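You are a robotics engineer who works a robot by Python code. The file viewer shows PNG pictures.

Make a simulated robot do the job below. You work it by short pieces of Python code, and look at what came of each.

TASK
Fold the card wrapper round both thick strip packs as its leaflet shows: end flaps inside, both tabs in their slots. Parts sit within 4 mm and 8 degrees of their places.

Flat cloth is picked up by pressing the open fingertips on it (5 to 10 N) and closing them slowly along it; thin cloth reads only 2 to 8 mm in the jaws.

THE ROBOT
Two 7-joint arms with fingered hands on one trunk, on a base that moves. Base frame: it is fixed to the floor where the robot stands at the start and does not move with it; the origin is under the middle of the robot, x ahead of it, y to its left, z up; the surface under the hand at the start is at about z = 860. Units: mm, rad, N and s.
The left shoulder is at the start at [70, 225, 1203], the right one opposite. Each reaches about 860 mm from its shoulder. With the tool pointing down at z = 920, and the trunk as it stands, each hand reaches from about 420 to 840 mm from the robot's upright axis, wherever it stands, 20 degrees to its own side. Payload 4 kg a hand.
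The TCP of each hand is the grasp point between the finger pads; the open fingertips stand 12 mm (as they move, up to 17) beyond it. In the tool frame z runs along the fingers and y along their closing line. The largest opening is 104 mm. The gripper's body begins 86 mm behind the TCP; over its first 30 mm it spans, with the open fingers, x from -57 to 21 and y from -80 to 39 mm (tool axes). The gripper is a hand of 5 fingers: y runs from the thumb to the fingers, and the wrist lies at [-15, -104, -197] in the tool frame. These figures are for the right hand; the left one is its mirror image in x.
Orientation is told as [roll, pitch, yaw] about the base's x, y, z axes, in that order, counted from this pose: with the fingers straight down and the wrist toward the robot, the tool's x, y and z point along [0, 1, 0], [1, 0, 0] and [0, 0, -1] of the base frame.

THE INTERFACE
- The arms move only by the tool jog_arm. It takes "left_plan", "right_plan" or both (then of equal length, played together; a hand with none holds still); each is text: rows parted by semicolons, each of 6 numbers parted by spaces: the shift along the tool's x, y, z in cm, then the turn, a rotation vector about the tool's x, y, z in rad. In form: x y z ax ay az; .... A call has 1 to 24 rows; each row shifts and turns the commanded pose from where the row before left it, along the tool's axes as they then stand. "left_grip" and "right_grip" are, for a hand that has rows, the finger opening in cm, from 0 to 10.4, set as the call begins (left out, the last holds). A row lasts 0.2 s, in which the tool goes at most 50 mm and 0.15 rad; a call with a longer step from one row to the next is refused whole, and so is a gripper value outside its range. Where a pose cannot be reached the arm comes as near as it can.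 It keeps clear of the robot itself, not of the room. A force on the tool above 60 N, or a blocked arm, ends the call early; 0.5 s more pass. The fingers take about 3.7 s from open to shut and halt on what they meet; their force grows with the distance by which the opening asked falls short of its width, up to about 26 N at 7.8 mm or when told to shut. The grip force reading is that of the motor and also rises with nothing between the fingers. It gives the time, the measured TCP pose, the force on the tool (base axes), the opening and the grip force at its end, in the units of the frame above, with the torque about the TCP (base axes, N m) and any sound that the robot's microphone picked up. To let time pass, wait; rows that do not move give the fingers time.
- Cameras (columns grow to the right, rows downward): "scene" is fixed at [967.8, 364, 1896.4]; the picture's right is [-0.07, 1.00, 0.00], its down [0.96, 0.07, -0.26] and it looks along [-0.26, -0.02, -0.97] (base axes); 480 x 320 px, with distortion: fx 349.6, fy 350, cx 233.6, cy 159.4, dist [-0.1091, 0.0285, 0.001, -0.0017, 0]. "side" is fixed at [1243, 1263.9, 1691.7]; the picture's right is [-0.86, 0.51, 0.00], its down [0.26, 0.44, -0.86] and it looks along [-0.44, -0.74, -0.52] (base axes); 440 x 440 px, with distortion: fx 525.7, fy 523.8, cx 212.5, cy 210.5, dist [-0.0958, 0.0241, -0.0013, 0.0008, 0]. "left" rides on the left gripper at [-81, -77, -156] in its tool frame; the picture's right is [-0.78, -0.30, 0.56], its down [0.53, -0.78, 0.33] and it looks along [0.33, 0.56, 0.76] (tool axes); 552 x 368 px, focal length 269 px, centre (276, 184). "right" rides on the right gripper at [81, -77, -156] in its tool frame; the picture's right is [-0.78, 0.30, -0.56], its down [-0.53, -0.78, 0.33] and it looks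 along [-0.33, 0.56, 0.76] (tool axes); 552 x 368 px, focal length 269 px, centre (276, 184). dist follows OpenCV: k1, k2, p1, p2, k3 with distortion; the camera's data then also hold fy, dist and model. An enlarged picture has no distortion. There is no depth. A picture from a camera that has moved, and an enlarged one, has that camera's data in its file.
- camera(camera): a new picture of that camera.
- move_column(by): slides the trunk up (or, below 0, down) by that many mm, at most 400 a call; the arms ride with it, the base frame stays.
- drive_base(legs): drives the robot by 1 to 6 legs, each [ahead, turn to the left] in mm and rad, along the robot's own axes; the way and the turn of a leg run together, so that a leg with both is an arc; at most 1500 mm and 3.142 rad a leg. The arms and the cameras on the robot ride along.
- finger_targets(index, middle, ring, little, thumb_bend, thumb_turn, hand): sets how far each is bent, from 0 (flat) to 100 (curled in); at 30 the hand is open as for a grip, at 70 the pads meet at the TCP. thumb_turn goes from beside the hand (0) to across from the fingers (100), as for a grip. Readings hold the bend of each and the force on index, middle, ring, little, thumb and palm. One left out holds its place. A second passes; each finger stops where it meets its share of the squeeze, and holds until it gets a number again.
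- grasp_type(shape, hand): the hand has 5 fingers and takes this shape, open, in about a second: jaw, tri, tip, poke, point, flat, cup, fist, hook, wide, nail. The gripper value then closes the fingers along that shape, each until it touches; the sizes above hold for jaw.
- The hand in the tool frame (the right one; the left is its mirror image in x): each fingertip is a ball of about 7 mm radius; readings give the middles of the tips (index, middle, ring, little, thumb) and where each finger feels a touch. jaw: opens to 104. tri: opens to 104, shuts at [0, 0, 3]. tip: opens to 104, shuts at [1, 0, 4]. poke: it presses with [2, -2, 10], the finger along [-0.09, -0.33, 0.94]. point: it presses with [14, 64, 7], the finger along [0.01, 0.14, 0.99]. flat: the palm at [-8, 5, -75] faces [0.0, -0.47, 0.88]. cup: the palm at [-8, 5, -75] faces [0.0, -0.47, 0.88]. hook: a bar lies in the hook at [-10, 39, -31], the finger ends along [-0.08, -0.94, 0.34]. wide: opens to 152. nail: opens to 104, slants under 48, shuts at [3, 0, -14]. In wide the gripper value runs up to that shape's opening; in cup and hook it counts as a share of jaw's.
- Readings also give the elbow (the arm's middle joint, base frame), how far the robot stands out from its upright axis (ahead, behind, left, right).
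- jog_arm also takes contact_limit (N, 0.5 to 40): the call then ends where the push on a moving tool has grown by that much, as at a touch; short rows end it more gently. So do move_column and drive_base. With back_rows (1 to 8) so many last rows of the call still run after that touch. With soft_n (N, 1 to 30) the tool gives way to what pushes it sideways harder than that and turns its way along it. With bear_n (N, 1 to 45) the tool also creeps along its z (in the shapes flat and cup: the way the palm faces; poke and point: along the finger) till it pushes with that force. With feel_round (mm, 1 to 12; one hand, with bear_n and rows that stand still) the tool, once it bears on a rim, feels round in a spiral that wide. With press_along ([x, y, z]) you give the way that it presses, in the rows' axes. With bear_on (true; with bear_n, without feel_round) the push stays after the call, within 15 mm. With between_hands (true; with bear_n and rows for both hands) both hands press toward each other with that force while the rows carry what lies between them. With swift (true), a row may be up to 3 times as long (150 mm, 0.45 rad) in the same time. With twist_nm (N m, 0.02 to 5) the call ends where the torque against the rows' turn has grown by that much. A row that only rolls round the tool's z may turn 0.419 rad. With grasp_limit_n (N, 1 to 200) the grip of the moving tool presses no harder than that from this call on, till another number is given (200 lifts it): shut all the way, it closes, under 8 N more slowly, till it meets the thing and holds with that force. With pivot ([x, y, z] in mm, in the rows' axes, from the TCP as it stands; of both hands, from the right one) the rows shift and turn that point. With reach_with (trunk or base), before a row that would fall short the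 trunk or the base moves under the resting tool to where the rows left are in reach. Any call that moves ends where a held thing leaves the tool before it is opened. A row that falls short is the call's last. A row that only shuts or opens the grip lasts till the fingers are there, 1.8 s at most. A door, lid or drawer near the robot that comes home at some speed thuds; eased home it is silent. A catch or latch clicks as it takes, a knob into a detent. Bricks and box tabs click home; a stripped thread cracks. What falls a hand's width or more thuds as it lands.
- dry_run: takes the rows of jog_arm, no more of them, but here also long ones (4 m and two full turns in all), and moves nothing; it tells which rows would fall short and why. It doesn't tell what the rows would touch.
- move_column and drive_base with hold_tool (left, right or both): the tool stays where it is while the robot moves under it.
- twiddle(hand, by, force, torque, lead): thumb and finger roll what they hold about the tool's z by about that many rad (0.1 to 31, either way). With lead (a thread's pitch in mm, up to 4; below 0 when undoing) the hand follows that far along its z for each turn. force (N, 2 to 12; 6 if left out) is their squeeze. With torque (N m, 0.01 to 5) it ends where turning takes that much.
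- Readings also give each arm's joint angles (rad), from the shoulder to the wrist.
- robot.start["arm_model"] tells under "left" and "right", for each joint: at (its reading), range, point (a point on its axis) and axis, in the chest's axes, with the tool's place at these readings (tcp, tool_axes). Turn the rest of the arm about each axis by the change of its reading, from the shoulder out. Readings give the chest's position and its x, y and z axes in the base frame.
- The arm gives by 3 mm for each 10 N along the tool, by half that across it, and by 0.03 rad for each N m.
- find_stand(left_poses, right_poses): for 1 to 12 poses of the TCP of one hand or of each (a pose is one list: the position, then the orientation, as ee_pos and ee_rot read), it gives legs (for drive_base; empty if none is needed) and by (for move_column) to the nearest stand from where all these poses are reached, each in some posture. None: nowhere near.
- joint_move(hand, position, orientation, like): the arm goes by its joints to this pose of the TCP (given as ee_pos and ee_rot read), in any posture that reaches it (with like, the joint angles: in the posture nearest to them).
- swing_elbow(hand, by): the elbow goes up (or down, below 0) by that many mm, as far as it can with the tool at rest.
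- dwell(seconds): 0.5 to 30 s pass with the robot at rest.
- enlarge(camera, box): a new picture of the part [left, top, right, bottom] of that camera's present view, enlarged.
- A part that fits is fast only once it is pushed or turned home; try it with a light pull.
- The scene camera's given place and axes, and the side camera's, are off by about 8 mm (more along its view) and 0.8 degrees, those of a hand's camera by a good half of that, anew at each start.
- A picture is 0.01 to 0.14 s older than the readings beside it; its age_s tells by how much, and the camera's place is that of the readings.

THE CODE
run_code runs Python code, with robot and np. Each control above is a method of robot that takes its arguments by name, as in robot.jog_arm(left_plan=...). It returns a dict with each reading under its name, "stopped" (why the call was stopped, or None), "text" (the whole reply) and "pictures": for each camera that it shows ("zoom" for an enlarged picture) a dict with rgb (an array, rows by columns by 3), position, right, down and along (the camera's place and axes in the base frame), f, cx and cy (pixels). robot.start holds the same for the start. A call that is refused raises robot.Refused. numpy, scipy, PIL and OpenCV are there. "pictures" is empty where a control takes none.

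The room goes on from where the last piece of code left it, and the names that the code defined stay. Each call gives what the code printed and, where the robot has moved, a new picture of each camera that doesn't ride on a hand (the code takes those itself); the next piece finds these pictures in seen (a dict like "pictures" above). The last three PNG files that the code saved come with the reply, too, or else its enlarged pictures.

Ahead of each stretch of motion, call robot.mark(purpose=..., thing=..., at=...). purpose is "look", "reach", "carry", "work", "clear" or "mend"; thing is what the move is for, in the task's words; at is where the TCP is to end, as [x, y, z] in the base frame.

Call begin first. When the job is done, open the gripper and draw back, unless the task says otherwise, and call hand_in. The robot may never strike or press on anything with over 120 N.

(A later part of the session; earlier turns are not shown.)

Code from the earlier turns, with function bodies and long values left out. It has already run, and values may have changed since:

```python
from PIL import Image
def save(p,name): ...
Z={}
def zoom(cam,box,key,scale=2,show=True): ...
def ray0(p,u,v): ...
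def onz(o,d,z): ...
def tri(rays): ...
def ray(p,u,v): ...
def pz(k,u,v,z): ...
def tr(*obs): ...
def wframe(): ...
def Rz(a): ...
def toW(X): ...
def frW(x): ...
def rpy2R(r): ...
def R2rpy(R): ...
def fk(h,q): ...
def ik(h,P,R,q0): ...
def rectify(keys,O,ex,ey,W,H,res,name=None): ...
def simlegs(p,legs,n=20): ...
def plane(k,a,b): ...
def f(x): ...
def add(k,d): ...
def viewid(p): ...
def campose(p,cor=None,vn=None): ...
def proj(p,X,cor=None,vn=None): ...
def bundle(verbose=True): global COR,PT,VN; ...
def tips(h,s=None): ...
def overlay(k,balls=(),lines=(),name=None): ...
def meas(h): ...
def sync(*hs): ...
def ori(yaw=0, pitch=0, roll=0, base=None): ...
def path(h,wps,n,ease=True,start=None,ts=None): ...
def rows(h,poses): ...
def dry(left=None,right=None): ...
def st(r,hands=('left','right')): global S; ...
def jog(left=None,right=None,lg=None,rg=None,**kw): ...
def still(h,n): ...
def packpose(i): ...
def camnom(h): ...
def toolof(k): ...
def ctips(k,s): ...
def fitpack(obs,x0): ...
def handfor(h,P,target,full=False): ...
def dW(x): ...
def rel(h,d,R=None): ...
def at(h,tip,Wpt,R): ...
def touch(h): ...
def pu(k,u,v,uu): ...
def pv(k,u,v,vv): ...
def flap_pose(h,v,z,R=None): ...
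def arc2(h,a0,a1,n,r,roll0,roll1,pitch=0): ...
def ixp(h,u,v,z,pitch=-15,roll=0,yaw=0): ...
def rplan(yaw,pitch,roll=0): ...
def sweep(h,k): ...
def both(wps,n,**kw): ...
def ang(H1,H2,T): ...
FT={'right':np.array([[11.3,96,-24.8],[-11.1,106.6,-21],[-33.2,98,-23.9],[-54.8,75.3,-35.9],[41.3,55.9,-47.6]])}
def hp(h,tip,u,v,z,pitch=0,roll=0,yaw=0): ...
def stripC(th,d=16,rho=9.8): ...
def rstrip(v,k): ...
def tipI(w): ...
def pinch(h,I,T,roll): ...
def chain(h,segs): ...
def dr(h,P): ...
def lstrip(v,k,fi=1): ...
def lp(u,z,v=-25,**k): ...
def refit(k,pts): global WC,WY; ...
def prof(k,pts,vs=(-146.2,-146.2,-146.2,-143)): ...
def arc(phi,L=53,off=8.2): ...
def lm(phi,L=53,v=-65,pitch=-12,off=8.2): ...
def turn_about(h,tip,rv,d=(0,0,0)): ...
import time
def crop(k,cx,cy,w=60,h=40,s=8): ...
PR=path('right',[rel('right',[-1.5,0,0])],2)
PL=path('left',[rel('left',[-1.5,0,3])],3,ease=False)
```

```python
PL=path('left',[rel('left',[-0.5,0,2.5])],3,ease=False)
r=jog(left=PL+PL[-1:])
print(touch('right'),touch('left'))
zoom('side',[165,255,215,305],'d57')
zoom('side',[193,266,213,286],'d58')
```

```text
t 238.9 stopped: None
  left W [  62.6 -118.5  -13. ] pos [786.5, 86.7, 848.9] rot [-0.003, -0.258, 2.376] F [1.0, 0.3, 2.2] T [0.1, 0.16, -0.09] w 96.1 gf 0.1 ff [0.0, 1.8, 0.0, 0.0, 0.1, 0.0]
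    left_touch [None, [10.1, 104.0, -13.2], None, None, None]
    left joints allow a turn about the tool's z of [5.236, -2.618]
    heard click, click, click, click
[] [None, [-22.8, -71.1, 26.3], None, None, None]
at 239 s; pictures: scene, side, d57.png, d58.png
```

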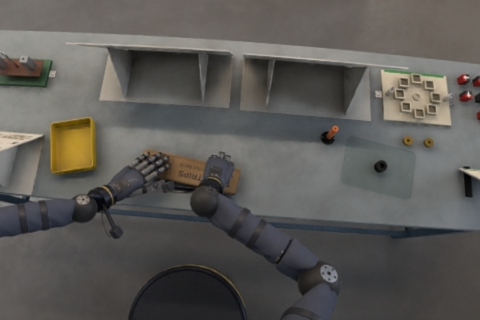

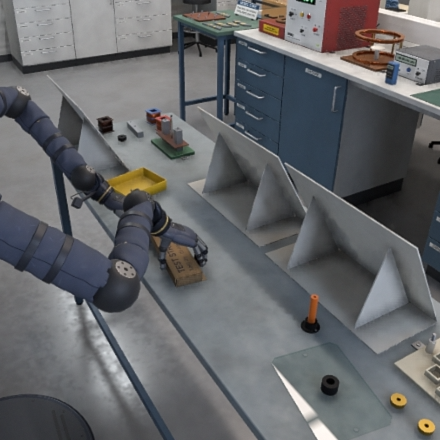

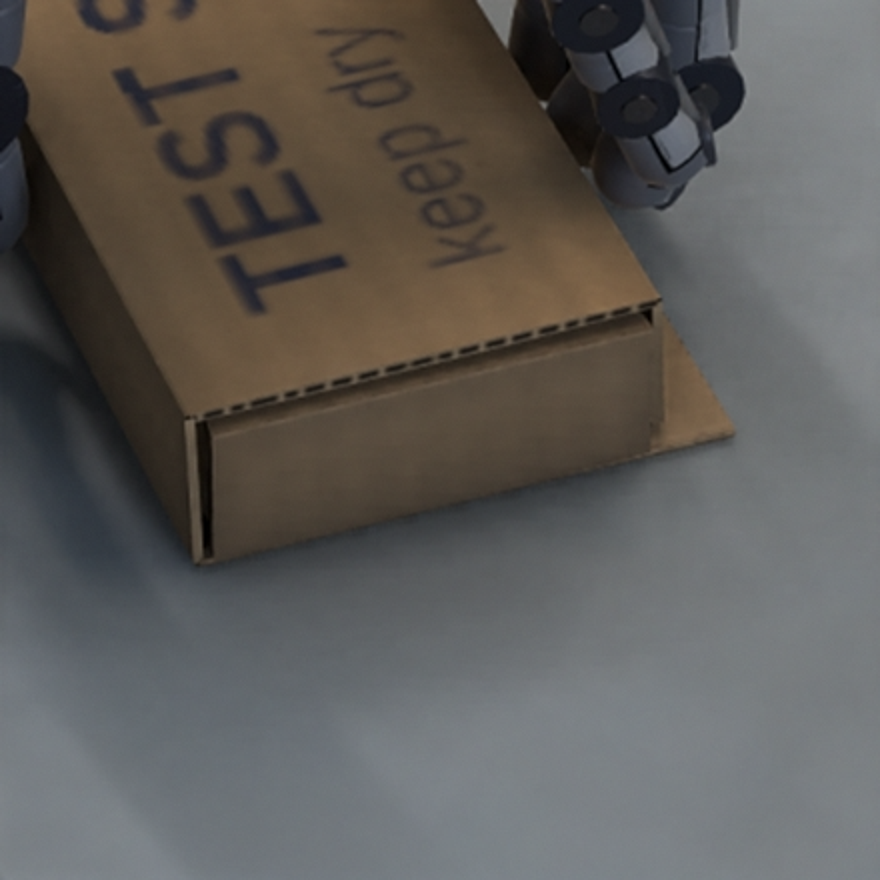

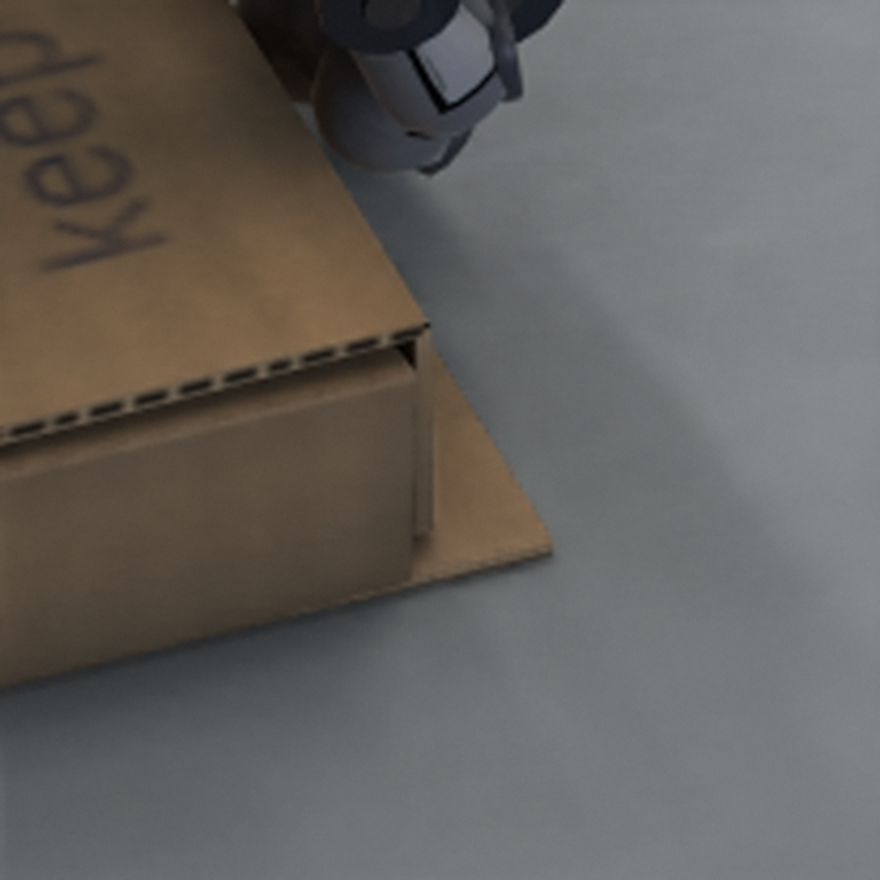

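```python
PL=path('left',[lp(-24,17,-72,pitch=-15,yaw=35)],5)
r=jog(left=PL+PL[-1:]*2)
print(touch('right'),touch('left'),[toW(t).round(1) for t in tips('left')])
zoom('side',[165,255,215,305],'d59')
zoom('side',[193,266,213,286],'d60')
```

```text
t 240.8 stopped: None
  left W [  63.1 -118.2  -24.4] pos [787.0, 86.9, 837.5] rot [-0.002, -0.29, 2.373] F [0.7, -1.4, 11.6] T [0.71, 0.88, 0.05] w 0.2 gf 0.1 ff [5.1, 2.8, 3.8, 0.0, 0.0, 0.0]
    left_mean force [0.73, -0.96, 11.13]
    left_touch [[-11.8, 97.1, -21.9], [11.0, 107.3, -20.0], [33.7, 99.1, -22.1], None, None]
    right_mean force [0.16, 0.16, 0.05]
    left joints allow a turn about the tool's z of [5.236, -2.793]
[] [[-1.1, -58.6, 24.4], [-22.7, -71.3, 25.4], [-28.8, -94.7, 25.1], None, None] [array([ -1.9, -58.7,  29.5]), array([-22.3, -71.8,  30.3]), array([-28.2, -94.2,  30.7]), array([ -19.7, -126.5,   31.9]), array([ 53. , -61.7,  36.8])]
at 241 s; pictures: scene, side, d59.png, d60.png
```

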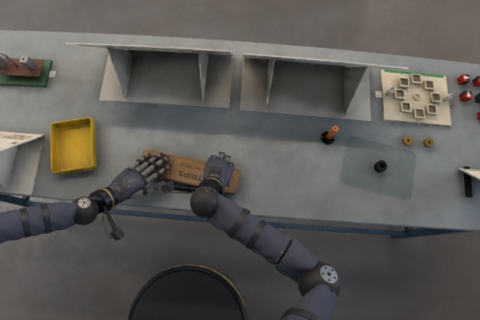

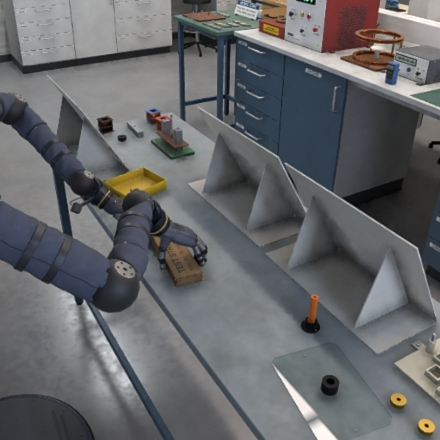

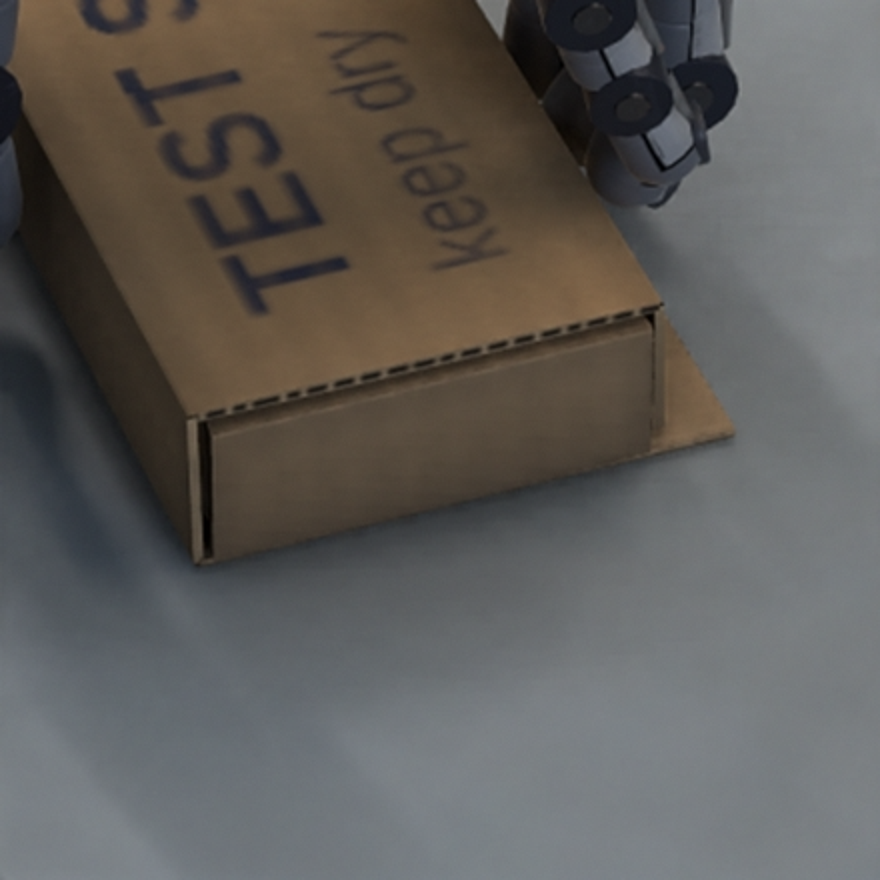

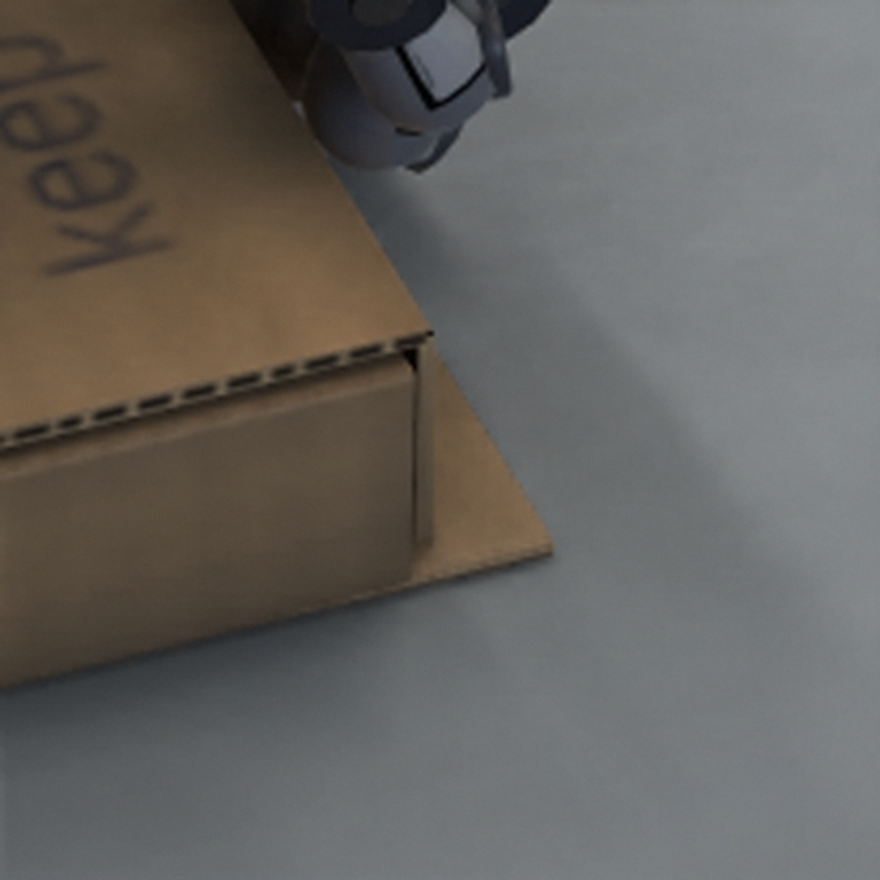

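```python
PL=path('left',[lp(-22,52,-76,pitch=-15,yaw=36)],5)
robot.mark(purpose='clear',thing='lid of the card wrapper',at=[float(x) for x in PL[-1][0]])
r=jog(left=PL)
print(touch('right'),touch('left'))
time.sleep(3)
zoom('side',[193,266,213,286],'d61')
zoom('scene',[134,146,158,178],'s61')
zoom('scene',[226,164,250,196],'s62')
```

```text
t 242.4 stopped: None
  left W [  64.  -125.5    2.6] pos [786.8, 79.5, 864.5] rot [-0.002, -0.25, 2.36] F [0.4, -0.2, -0.8] T [-0.02, -0.02, 0.02] w 96.0 gf 0.1 ff [0.0, 0.1, 0.0, 0.0, 0.0, 0.1]
    left joints allow a turn about the tool's z of [5.236, -2.618]
[] []
at 242 s; pictures: scene, side, d61.png, s61.png, s62.png
```

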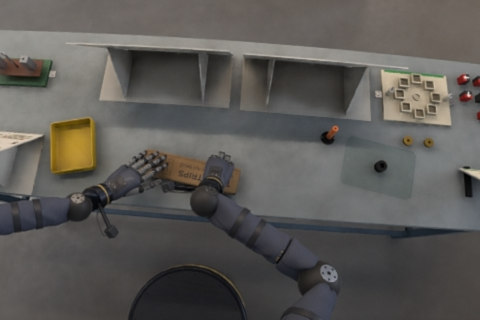

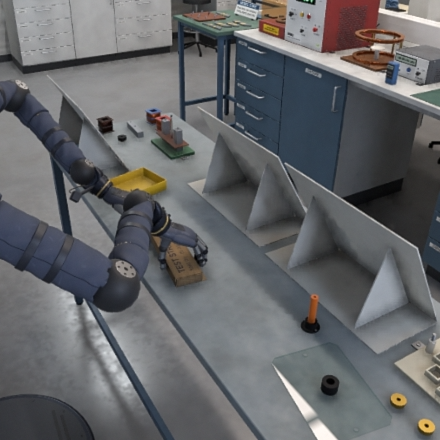

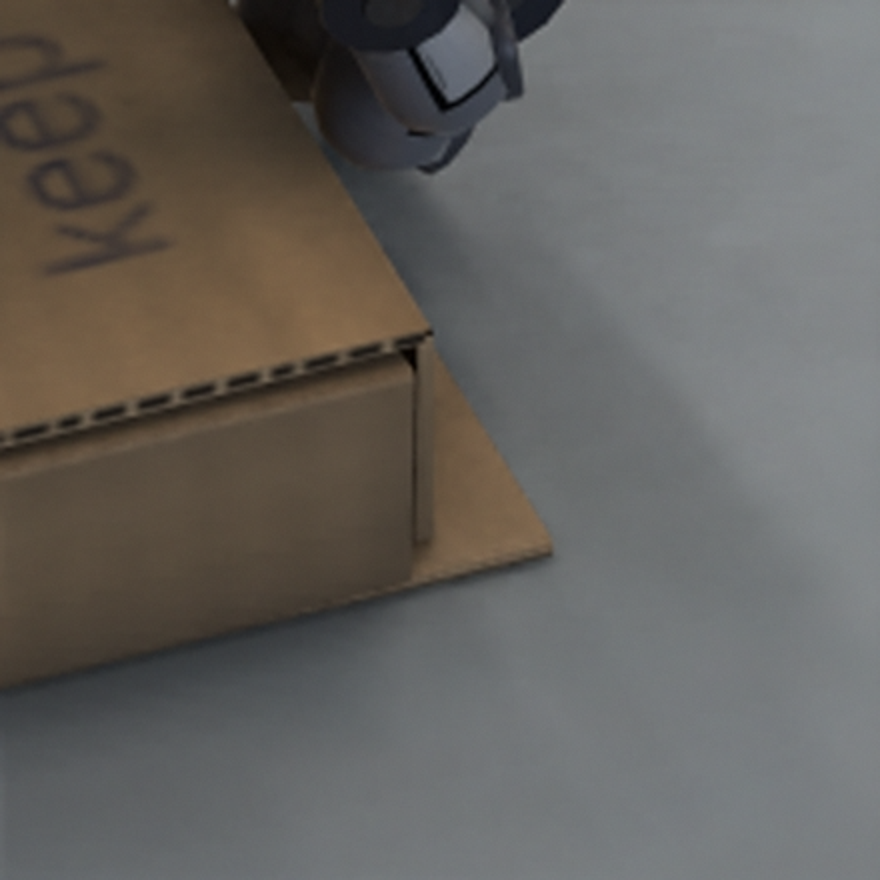

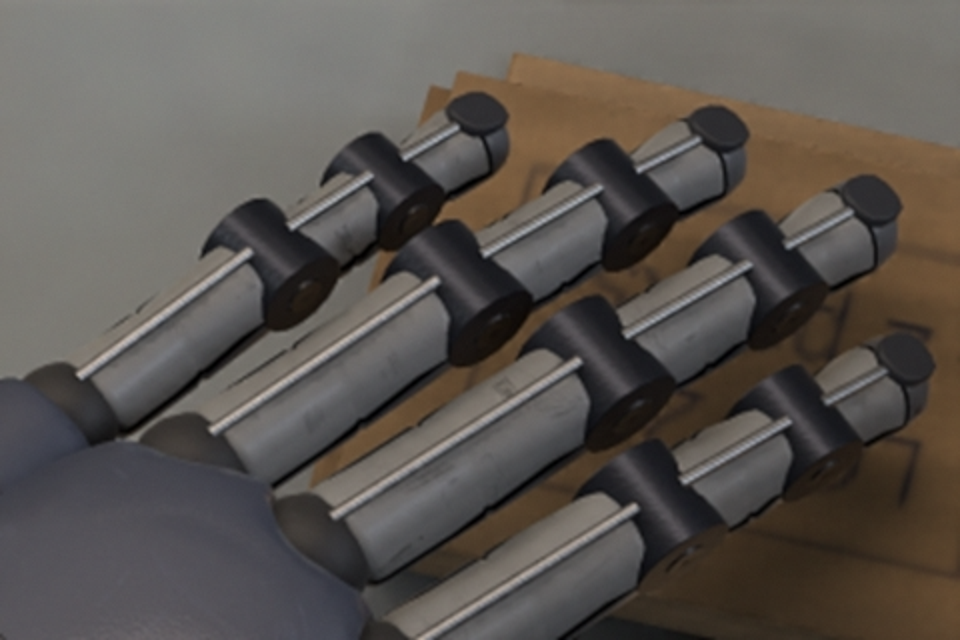

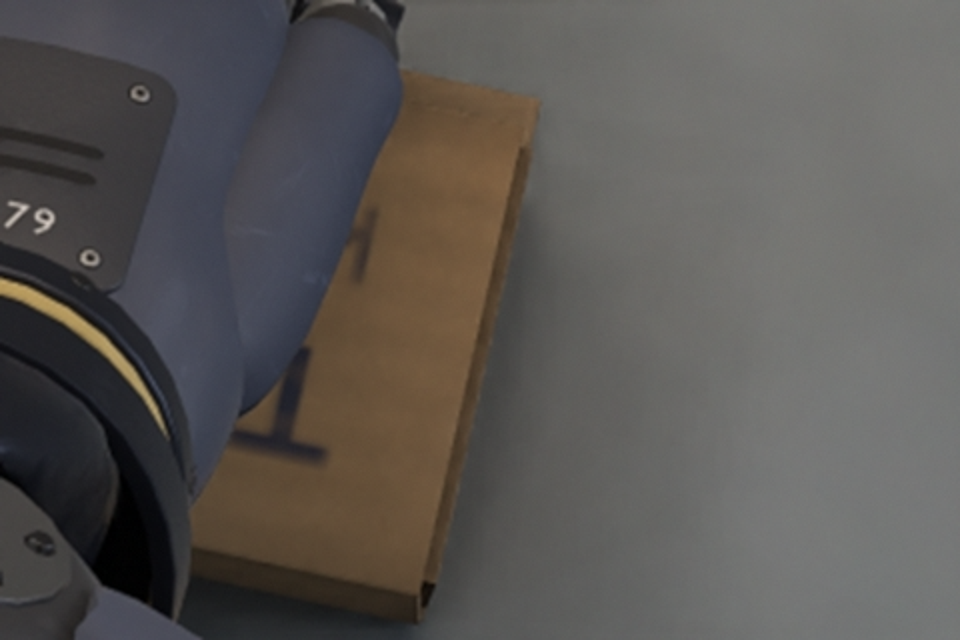

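```python
sync()
def le(u,v,z,yaw=62): return lp(u,z,-v,pitch=-15,yaw=yaw)
PL=path('left',[le(-14,160,48,56),le(-13,170,19),le(-13,152,18)],15,ts=[6.5,10.5,15])
PR=path('right',[rel('right',[0,3,45]),hp('right',[0,0,0],10,150,130,pitch=8,roll=-10,yaw=15)],15,ts=[5,15])
print(dr('left',PL),dr('right',PR))
for p,R in PL[::2]: print([toW(p+R@np.array(t)).round(0).tolist() for t in FT['left']])
robot.mark(purpose='work',thing='left end wall of the card wrapper',at=[float(x) for x in PL[-1][0]])
r=jog(left=PL,right=PR,rg=92)
print(touch('right'),touch('left'),[toW(t).round(1) for t in tips('left')])
zoom('side',[193,266,213,286],'d63')
zoom('scene',[134,146,158,178],'s63')
zoom('left',[150,0,420,180],'l63')
```

```text
every row is in reach every row is in reach
[[1.0, -77.0, 50.0], [-22.0, -88.0, 49.0], [-28.0, -111.0, 50.0], [-21.0, -143.0, 56.0], [54.0, -80.0, 63.0]]
[[3.0, -107.0, 50.0], [-21.0, -116.0, 49.0], [-29.0, -138.0, 50.0], [-25.0, -171.0, 56.0], [56.0, -115.0, 63.0]]
[[6.0, -139.0, 50.0], [-18.0, -145.0, 49.0], [-29.0, -167.0, 50.0], [-29.0, -200.0, 55.0], [58.0, -153.0, 62.0]]
[[11.0, -159.0, 48.0], [-14.0, -162.0, 47.0], [-28.0, -181.0, 48.0], [-32.0, -214.0, 53.0], [60.0, -179.0, 60.0]]
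[[11.0, -169.0, 25.0], [-14.0, -170.0, 24.0], [-29.0, -189.0, 25.0], [-36.0, -221.0, 30.0], [59.0, -193.0, 37.0]]
[[12.0, -168.0, 19.0], [-13.0, -168.0, 18.0], [-28.0, -187.0, 19.0], [-36.0, -219.0, 25.0], [59.0, -193.0, 31.0]]
[[12.0, -160.0, 19.0], [-13.0, -161.0, 18.0], [-29.0, -179.0, 19.0], [-36.0, -211.0, 24.0], [59.0, -186.0, 31.0]]
[[12.0, -151.0, 19.0], [-13.0, -152.0, 18.0], [-28.0, -170.0, 19.0], [-36.0, -203.0, 24.0], [59.0, -177.0, 31.0]]
t 245.9 stopped: None
  left W [  43.  -232.1  -30.8] pos [749.6, -22.5, 831.1] rot [-0.003, -0.266, 1.908] F [-0.2, -3.5, 0.9] T [0.14, -0.02, 0.03] w 0.1 gf 0.0 ff [2.1, 0.3, 0.1, 0.0, 0.0, 0.1]
  right W [  8.9 150.7 130.6] pos [775.0, 360.9, 992.5] rot [0.171, 0.141, -3.033] F [0.7, 0.1, 0.4] T [-0.01, -0.01, 0.03] w 90.9 gf 0.0 ff [0.0, 0.0, 0.1, 0.0, 0.0, 0.1]
    left_touch [[-15.6, 103.7, -22.7], None, None, None, None]
    left joints allow a turn about the tool's z of [4.538, -3.84]
    right joints allow a turn about the tool's z of [5.76, -0.524]
[] [[12.3, -141.8, 18.4], None, None, None, None] [array([  12.4, -150.9,   17.6]), array([ -13.3, -151.8,   16.2]), array([ -27.1, -171.3,   18.2]), array([ -35.4, -201.2,   24. ]), array([  58.6, -175.7,   29.5])]
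at 246 s; pictures: scene, side, d63.png, s63.png, l63.png
```

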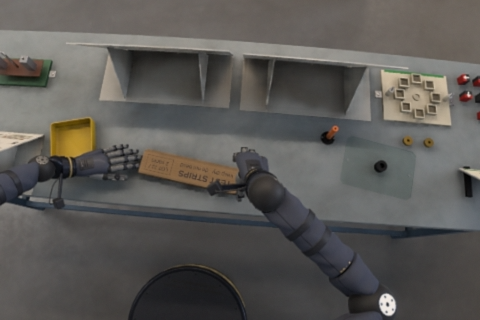

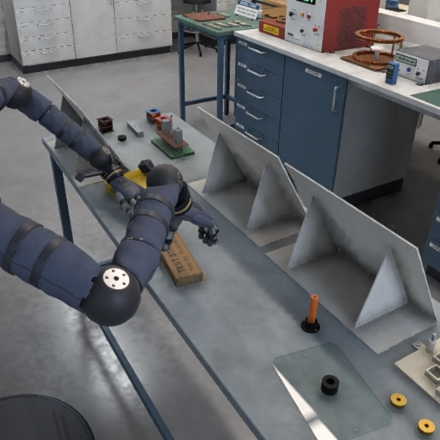

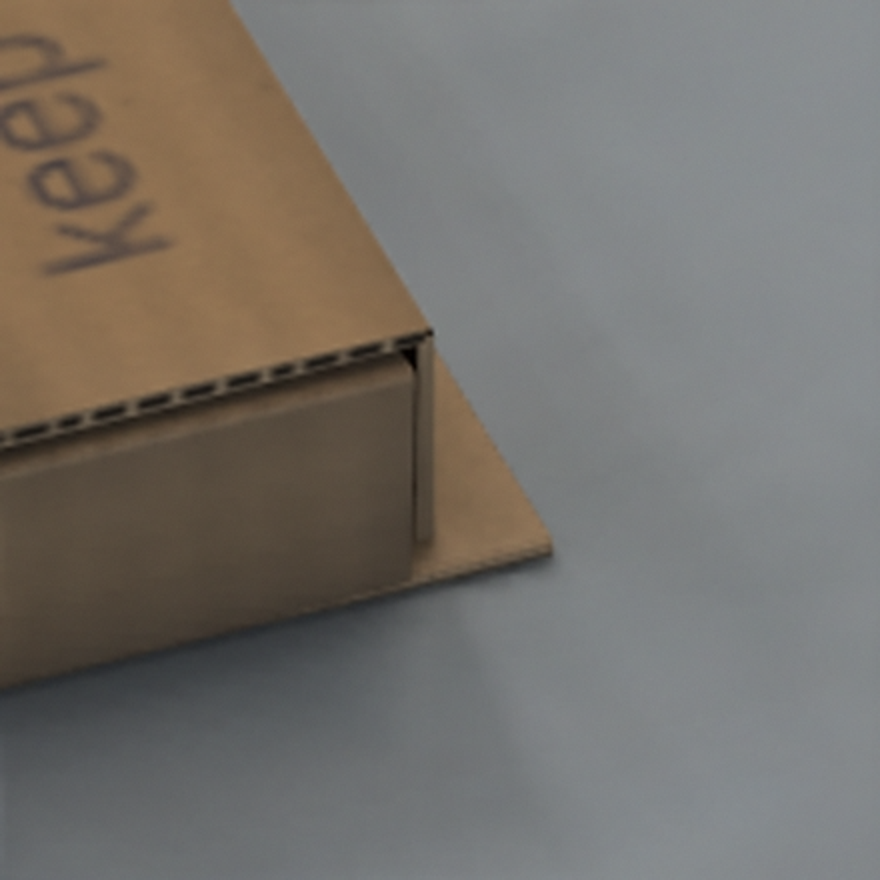

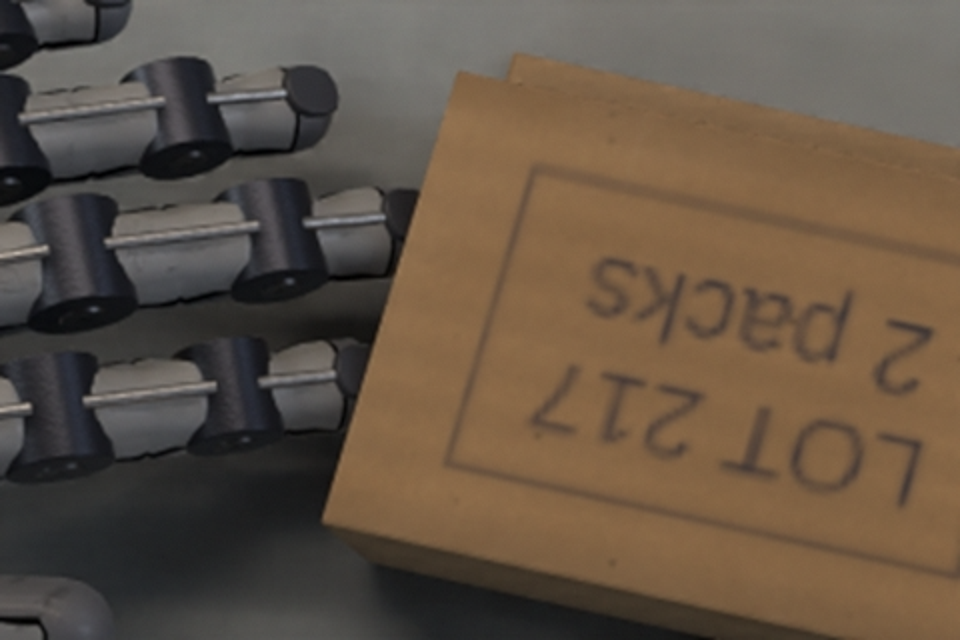

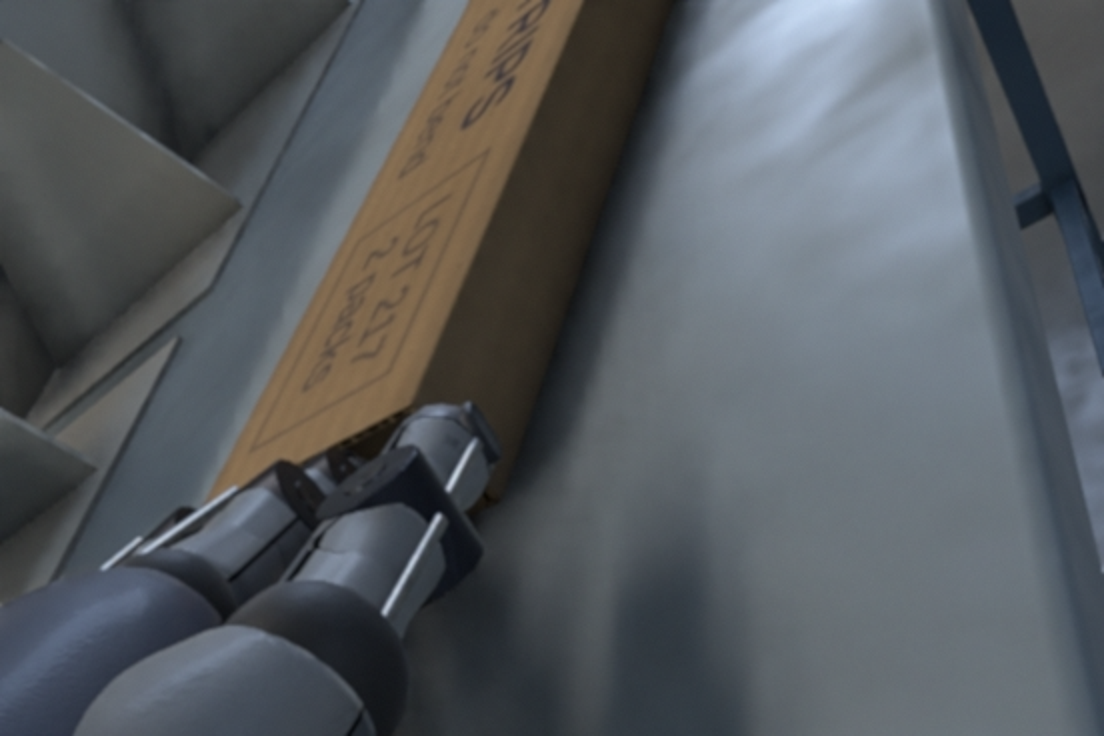

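```python
def lproj(pose,Wp):
    p,R=pose; d=R.T@(frW(Wp)-p)-np.array([-81,-77,-156]); z=d@[0.33,0.56,0.76]
    return round(276+269*(d@[-0.78,-0.30,0.56])/z),round(184+269*(d@[0.53,-0.78,0.33])/z)
for u in (-13,-30,-50,-70):
    f=le(u,185,90); print(u,[lproj(f,w) for w in ([33,-146,22],[33,-146,0],[-35,-146,10])])
fin=le(-40,185,90)
PL=path('left',[le(-13,168,19),le(-16,180,40),fin],11,ts=[4,6.5,11])
print(dr('left',PL))
robot.mark(purpose='clear',thing='closed card wrapper',at=[float(x) for x in fin[0]])
r=jog(left=PL)
zoom('scene',[134,146,158,178],'s64')
zoom('left',[200,100,380,220],'l64')
zoom('side',[193,266,213,286],'d64')
```

```text
-13 [(311, 129), (323, 143), (268, 152)]
-30 [(326, 124), (338, 138), (279, 149)]
-50 [(346, 117), (357, 133), (293, 144)]
-70 [(367, 110), (378, 127), (309, 140)]
every row is in reach
t 248.6 stopped: None
  left W [  17.3 -263.9   42. ] pos [719.2, -50.0, 903.9] rot [-0.004, -0.266, 1.903] F [-0.3, 0.2, 0.3] T [0.0, 0.02, 0.03] w 95.8 gf 0.0 ff [0.0, 0.1, 0.0, 0.1, 0.0, 0.1]
    left joints allow a turn about the tool's z of [6.283, -4.014]
at 249 s; pictures: scene, side, s64.png, l64.png, d64.png
```

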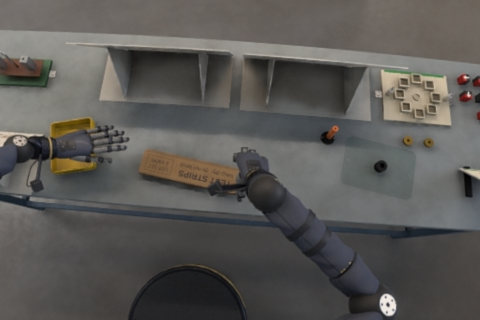

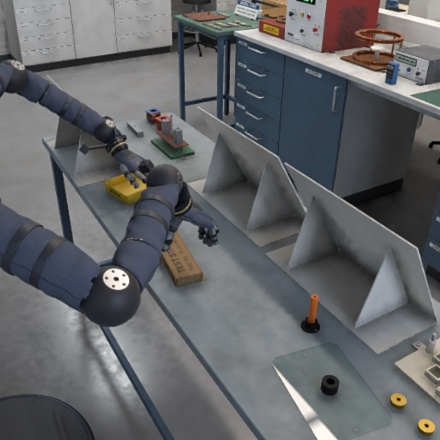

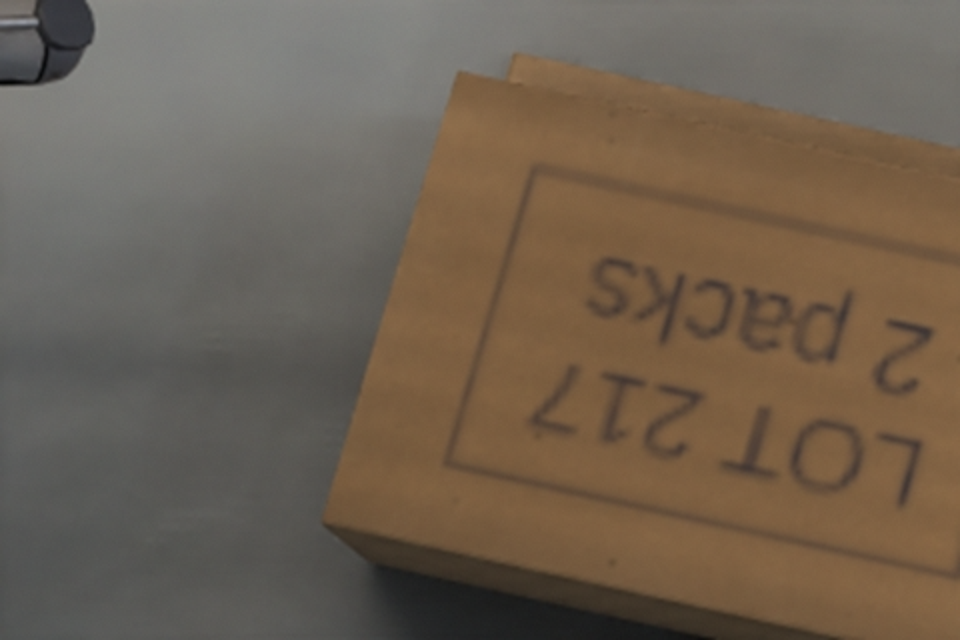

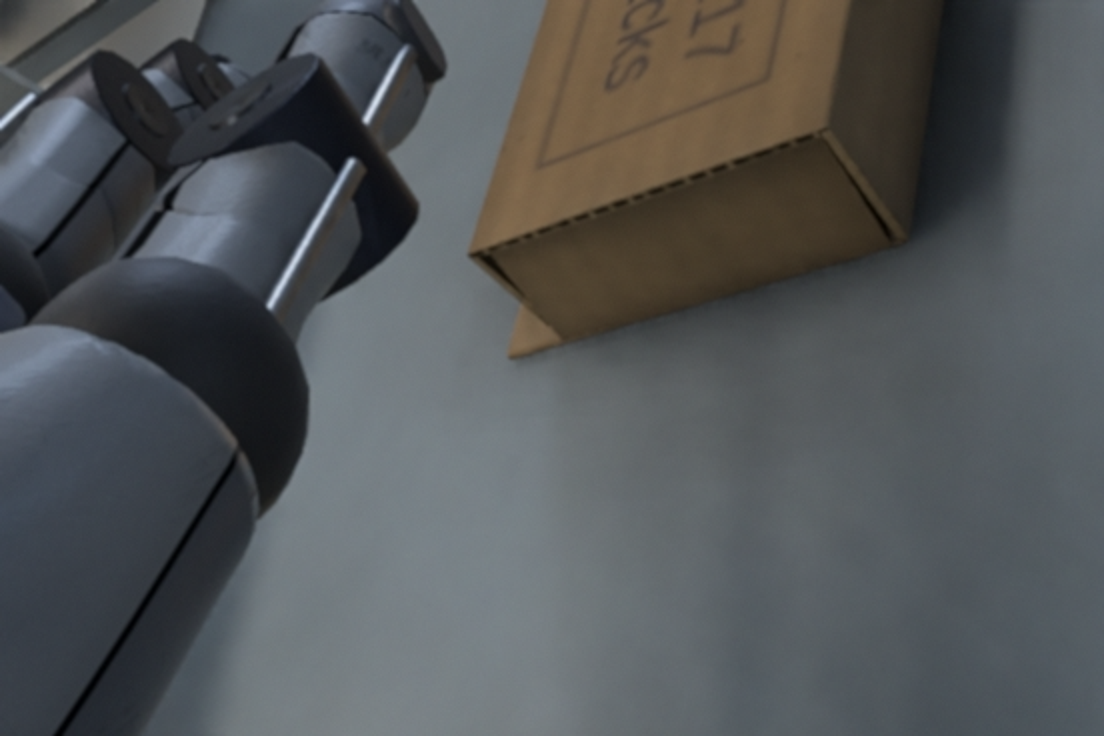

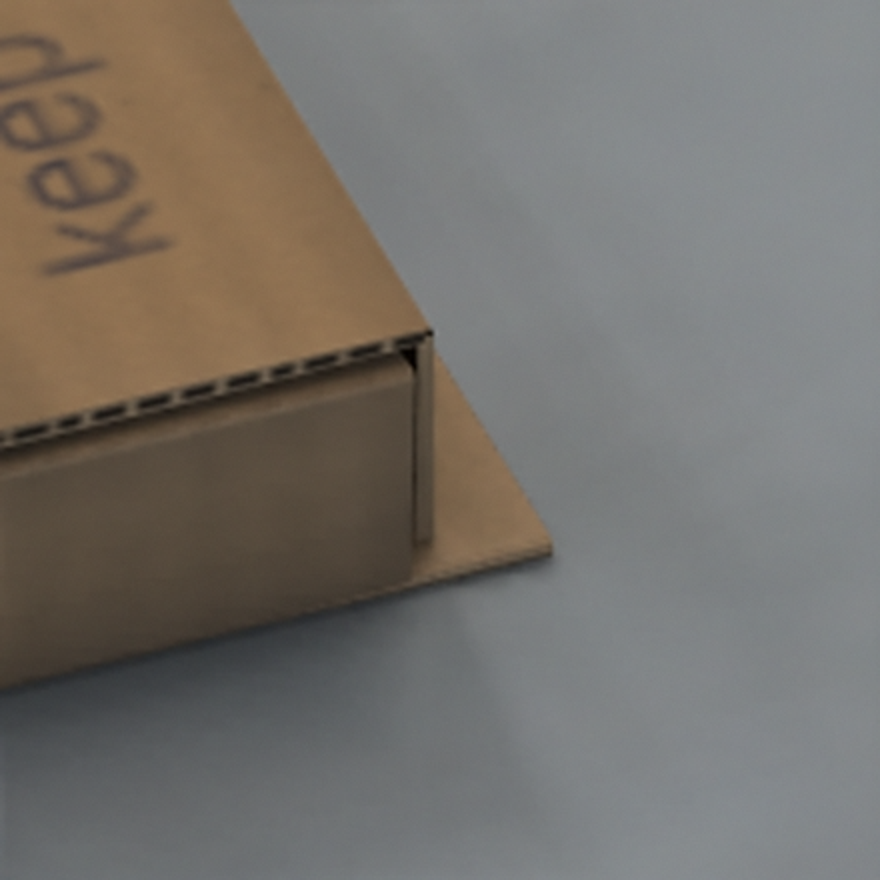

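```python
zoom('left',[268,110,358,170],'l65')
print(toW(Z['l64']['position']))
print('back edge',pu('l64',890,243,33),pu('l64',822,142,33))
print('front edge',pu('l64',565,340,-33),pu('l64',493,256,-33))
print('lid/back wall',pv('l64',906,240,-146.2),pv('l64',830,130,-146.2),pv('l64',470,254,-146.2),pv('l64',509,358,-146.2))
print('right wall',pu('d64',412,582,-34),pu('d64',414,378,-34))
zoom('side',[150,225,220,295],'d65')
zoom('scene',[110,135,270,242],'s65')
```

```text
[ 143.8 -328.6  171.8]
back edge [  33.  -146.6   -0. ] [  33.  -144.8   22.2]
front edge [ -33.  -145.6   -1.4] [ -33.  -143.6   21.1]
lid/back wall [  35.3 -146.2   -0.7] [  36.  -146.2   25. ] [ -34.1 -146.2   25.4] [ -46.1 -146.2   -1.2]
right wall [-34.  145.5  -2.1] [-34.  146.3  20.5]
at 249 s; pictures: l65.png, d65.png, s65.png
```

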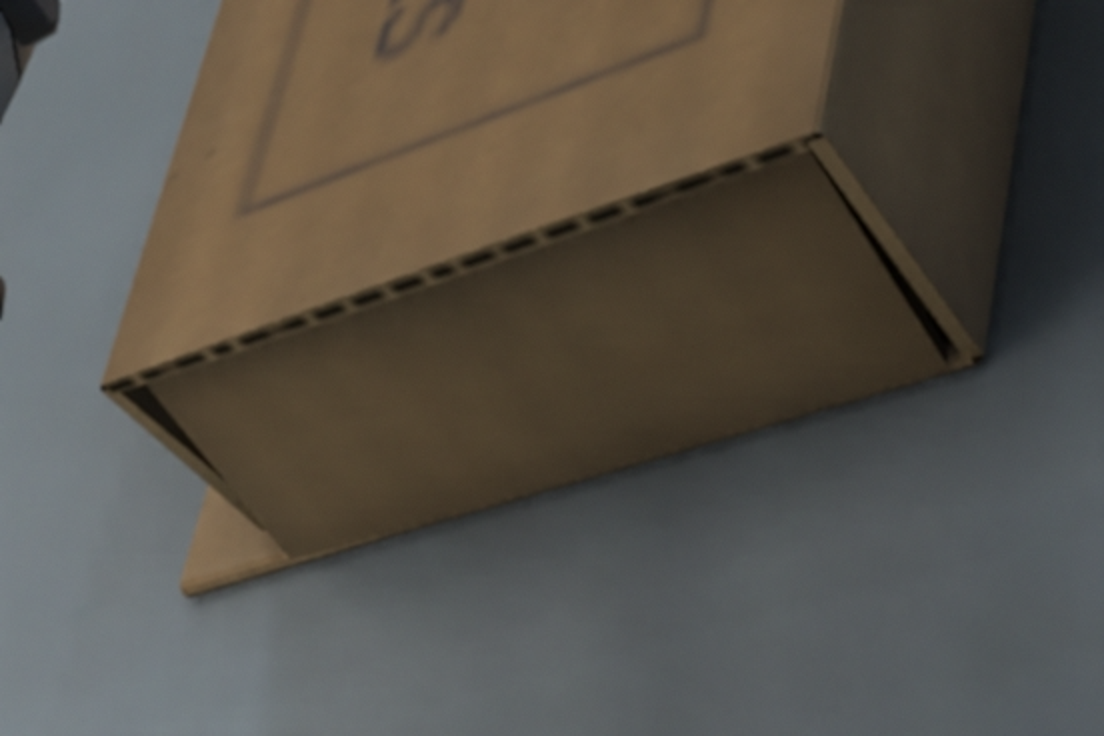

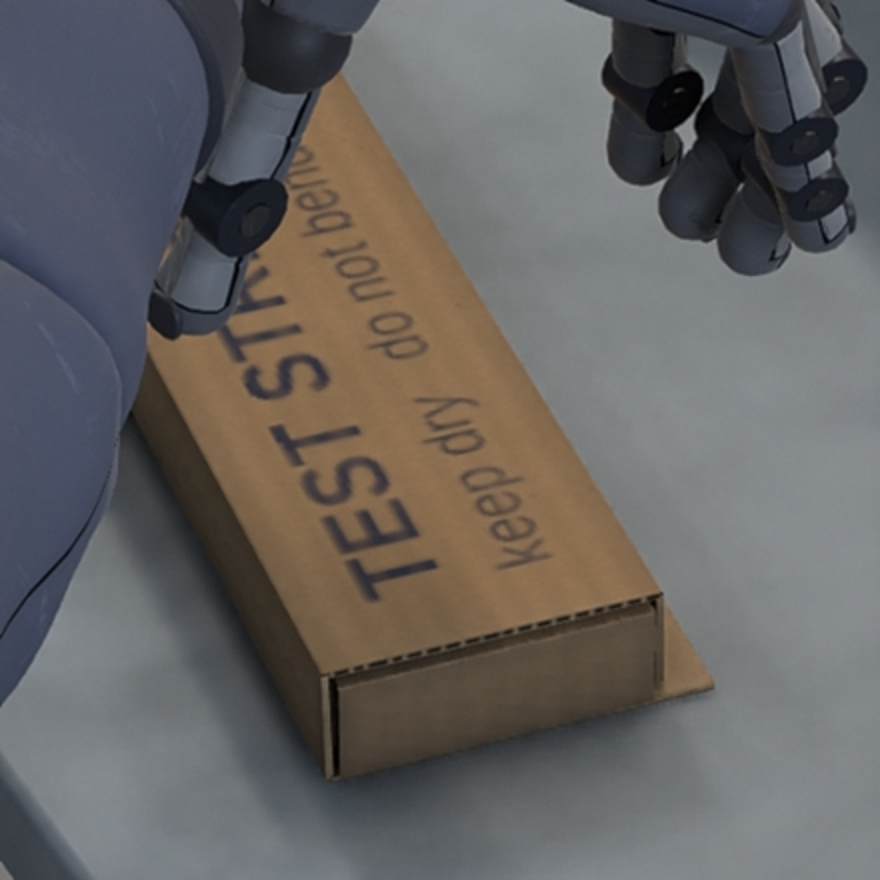

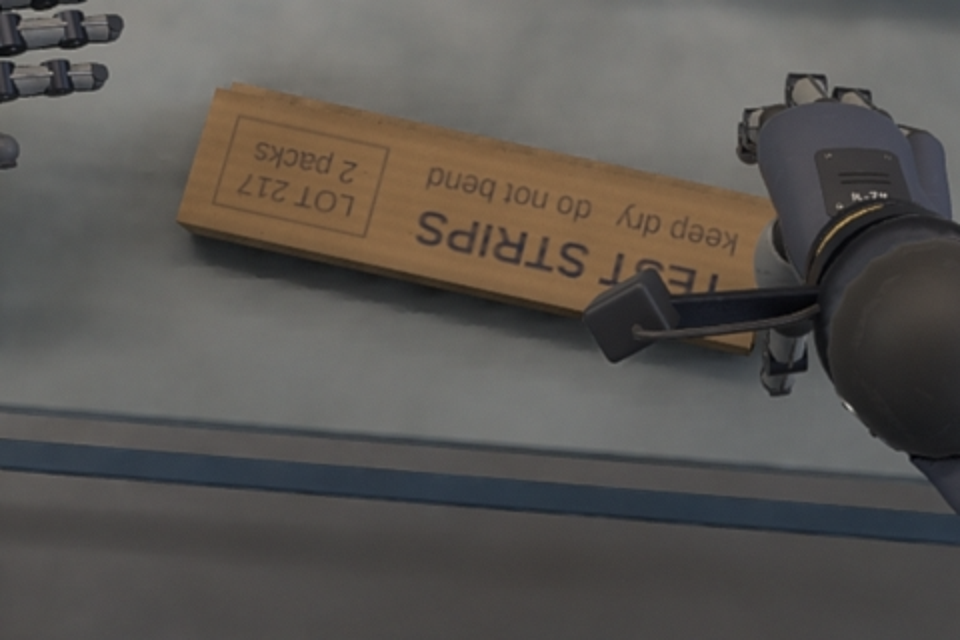

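```python
for a,b,u in [((945,362),(828,177),33),((293,558),(146,385),-33)]:
    A=pu('l65',*a,u);B=pu('l65',*b,u); print(A,B,'lean in',np.degrees(np.arctan2(B[1]-A[1],B[2]-A[2])).round(1))
r=robot.dwell(seconds=4); print(r['t'],r.get('heard'))
zoom('left',[268,110,358,170],'l66')
zoom('side',[193,266,213,286],'d66')
for a,b in (('d60','d66'),('d64','d66')):
    import cv2
    g=lambda k:cv2.cvtColor(Z[k]['rgb'].astype(np.uint8),cv2.COLOR_RGB2GRAY)[150:230,100:230].astype(np.float32)
    print(cv2.phaseCorrelate(g(a),g(b),cv2.createHanningWindow((130,80),cv2.CV_32F)))
n=robot.camera(camera='scene')['pictures']['scene']['rgb']
Image.fromarray(np.vstack([robot.start['pictures']['scene']['rgb'],n]).astype(np.uint8)).resize((960,1280),Image.BICUBIC).save('cmp.png')
```

```text
[  33.  -146.5    0.1] [  33.  -144.1   19.6] lean in 7.0
[ -33.  -145.9   -1.1] [ -33.  -143.7   21.9] lean in 5.5
252.6 None
((0.16602805696049927, -0.21163733151944086), 1.0616091148941604)
((0.4588559998885131, -0.010314571133292816), 1.0715177539542868)
at 253 s; pictures: scene, side, l66.png, d66.png, cmp.png
```

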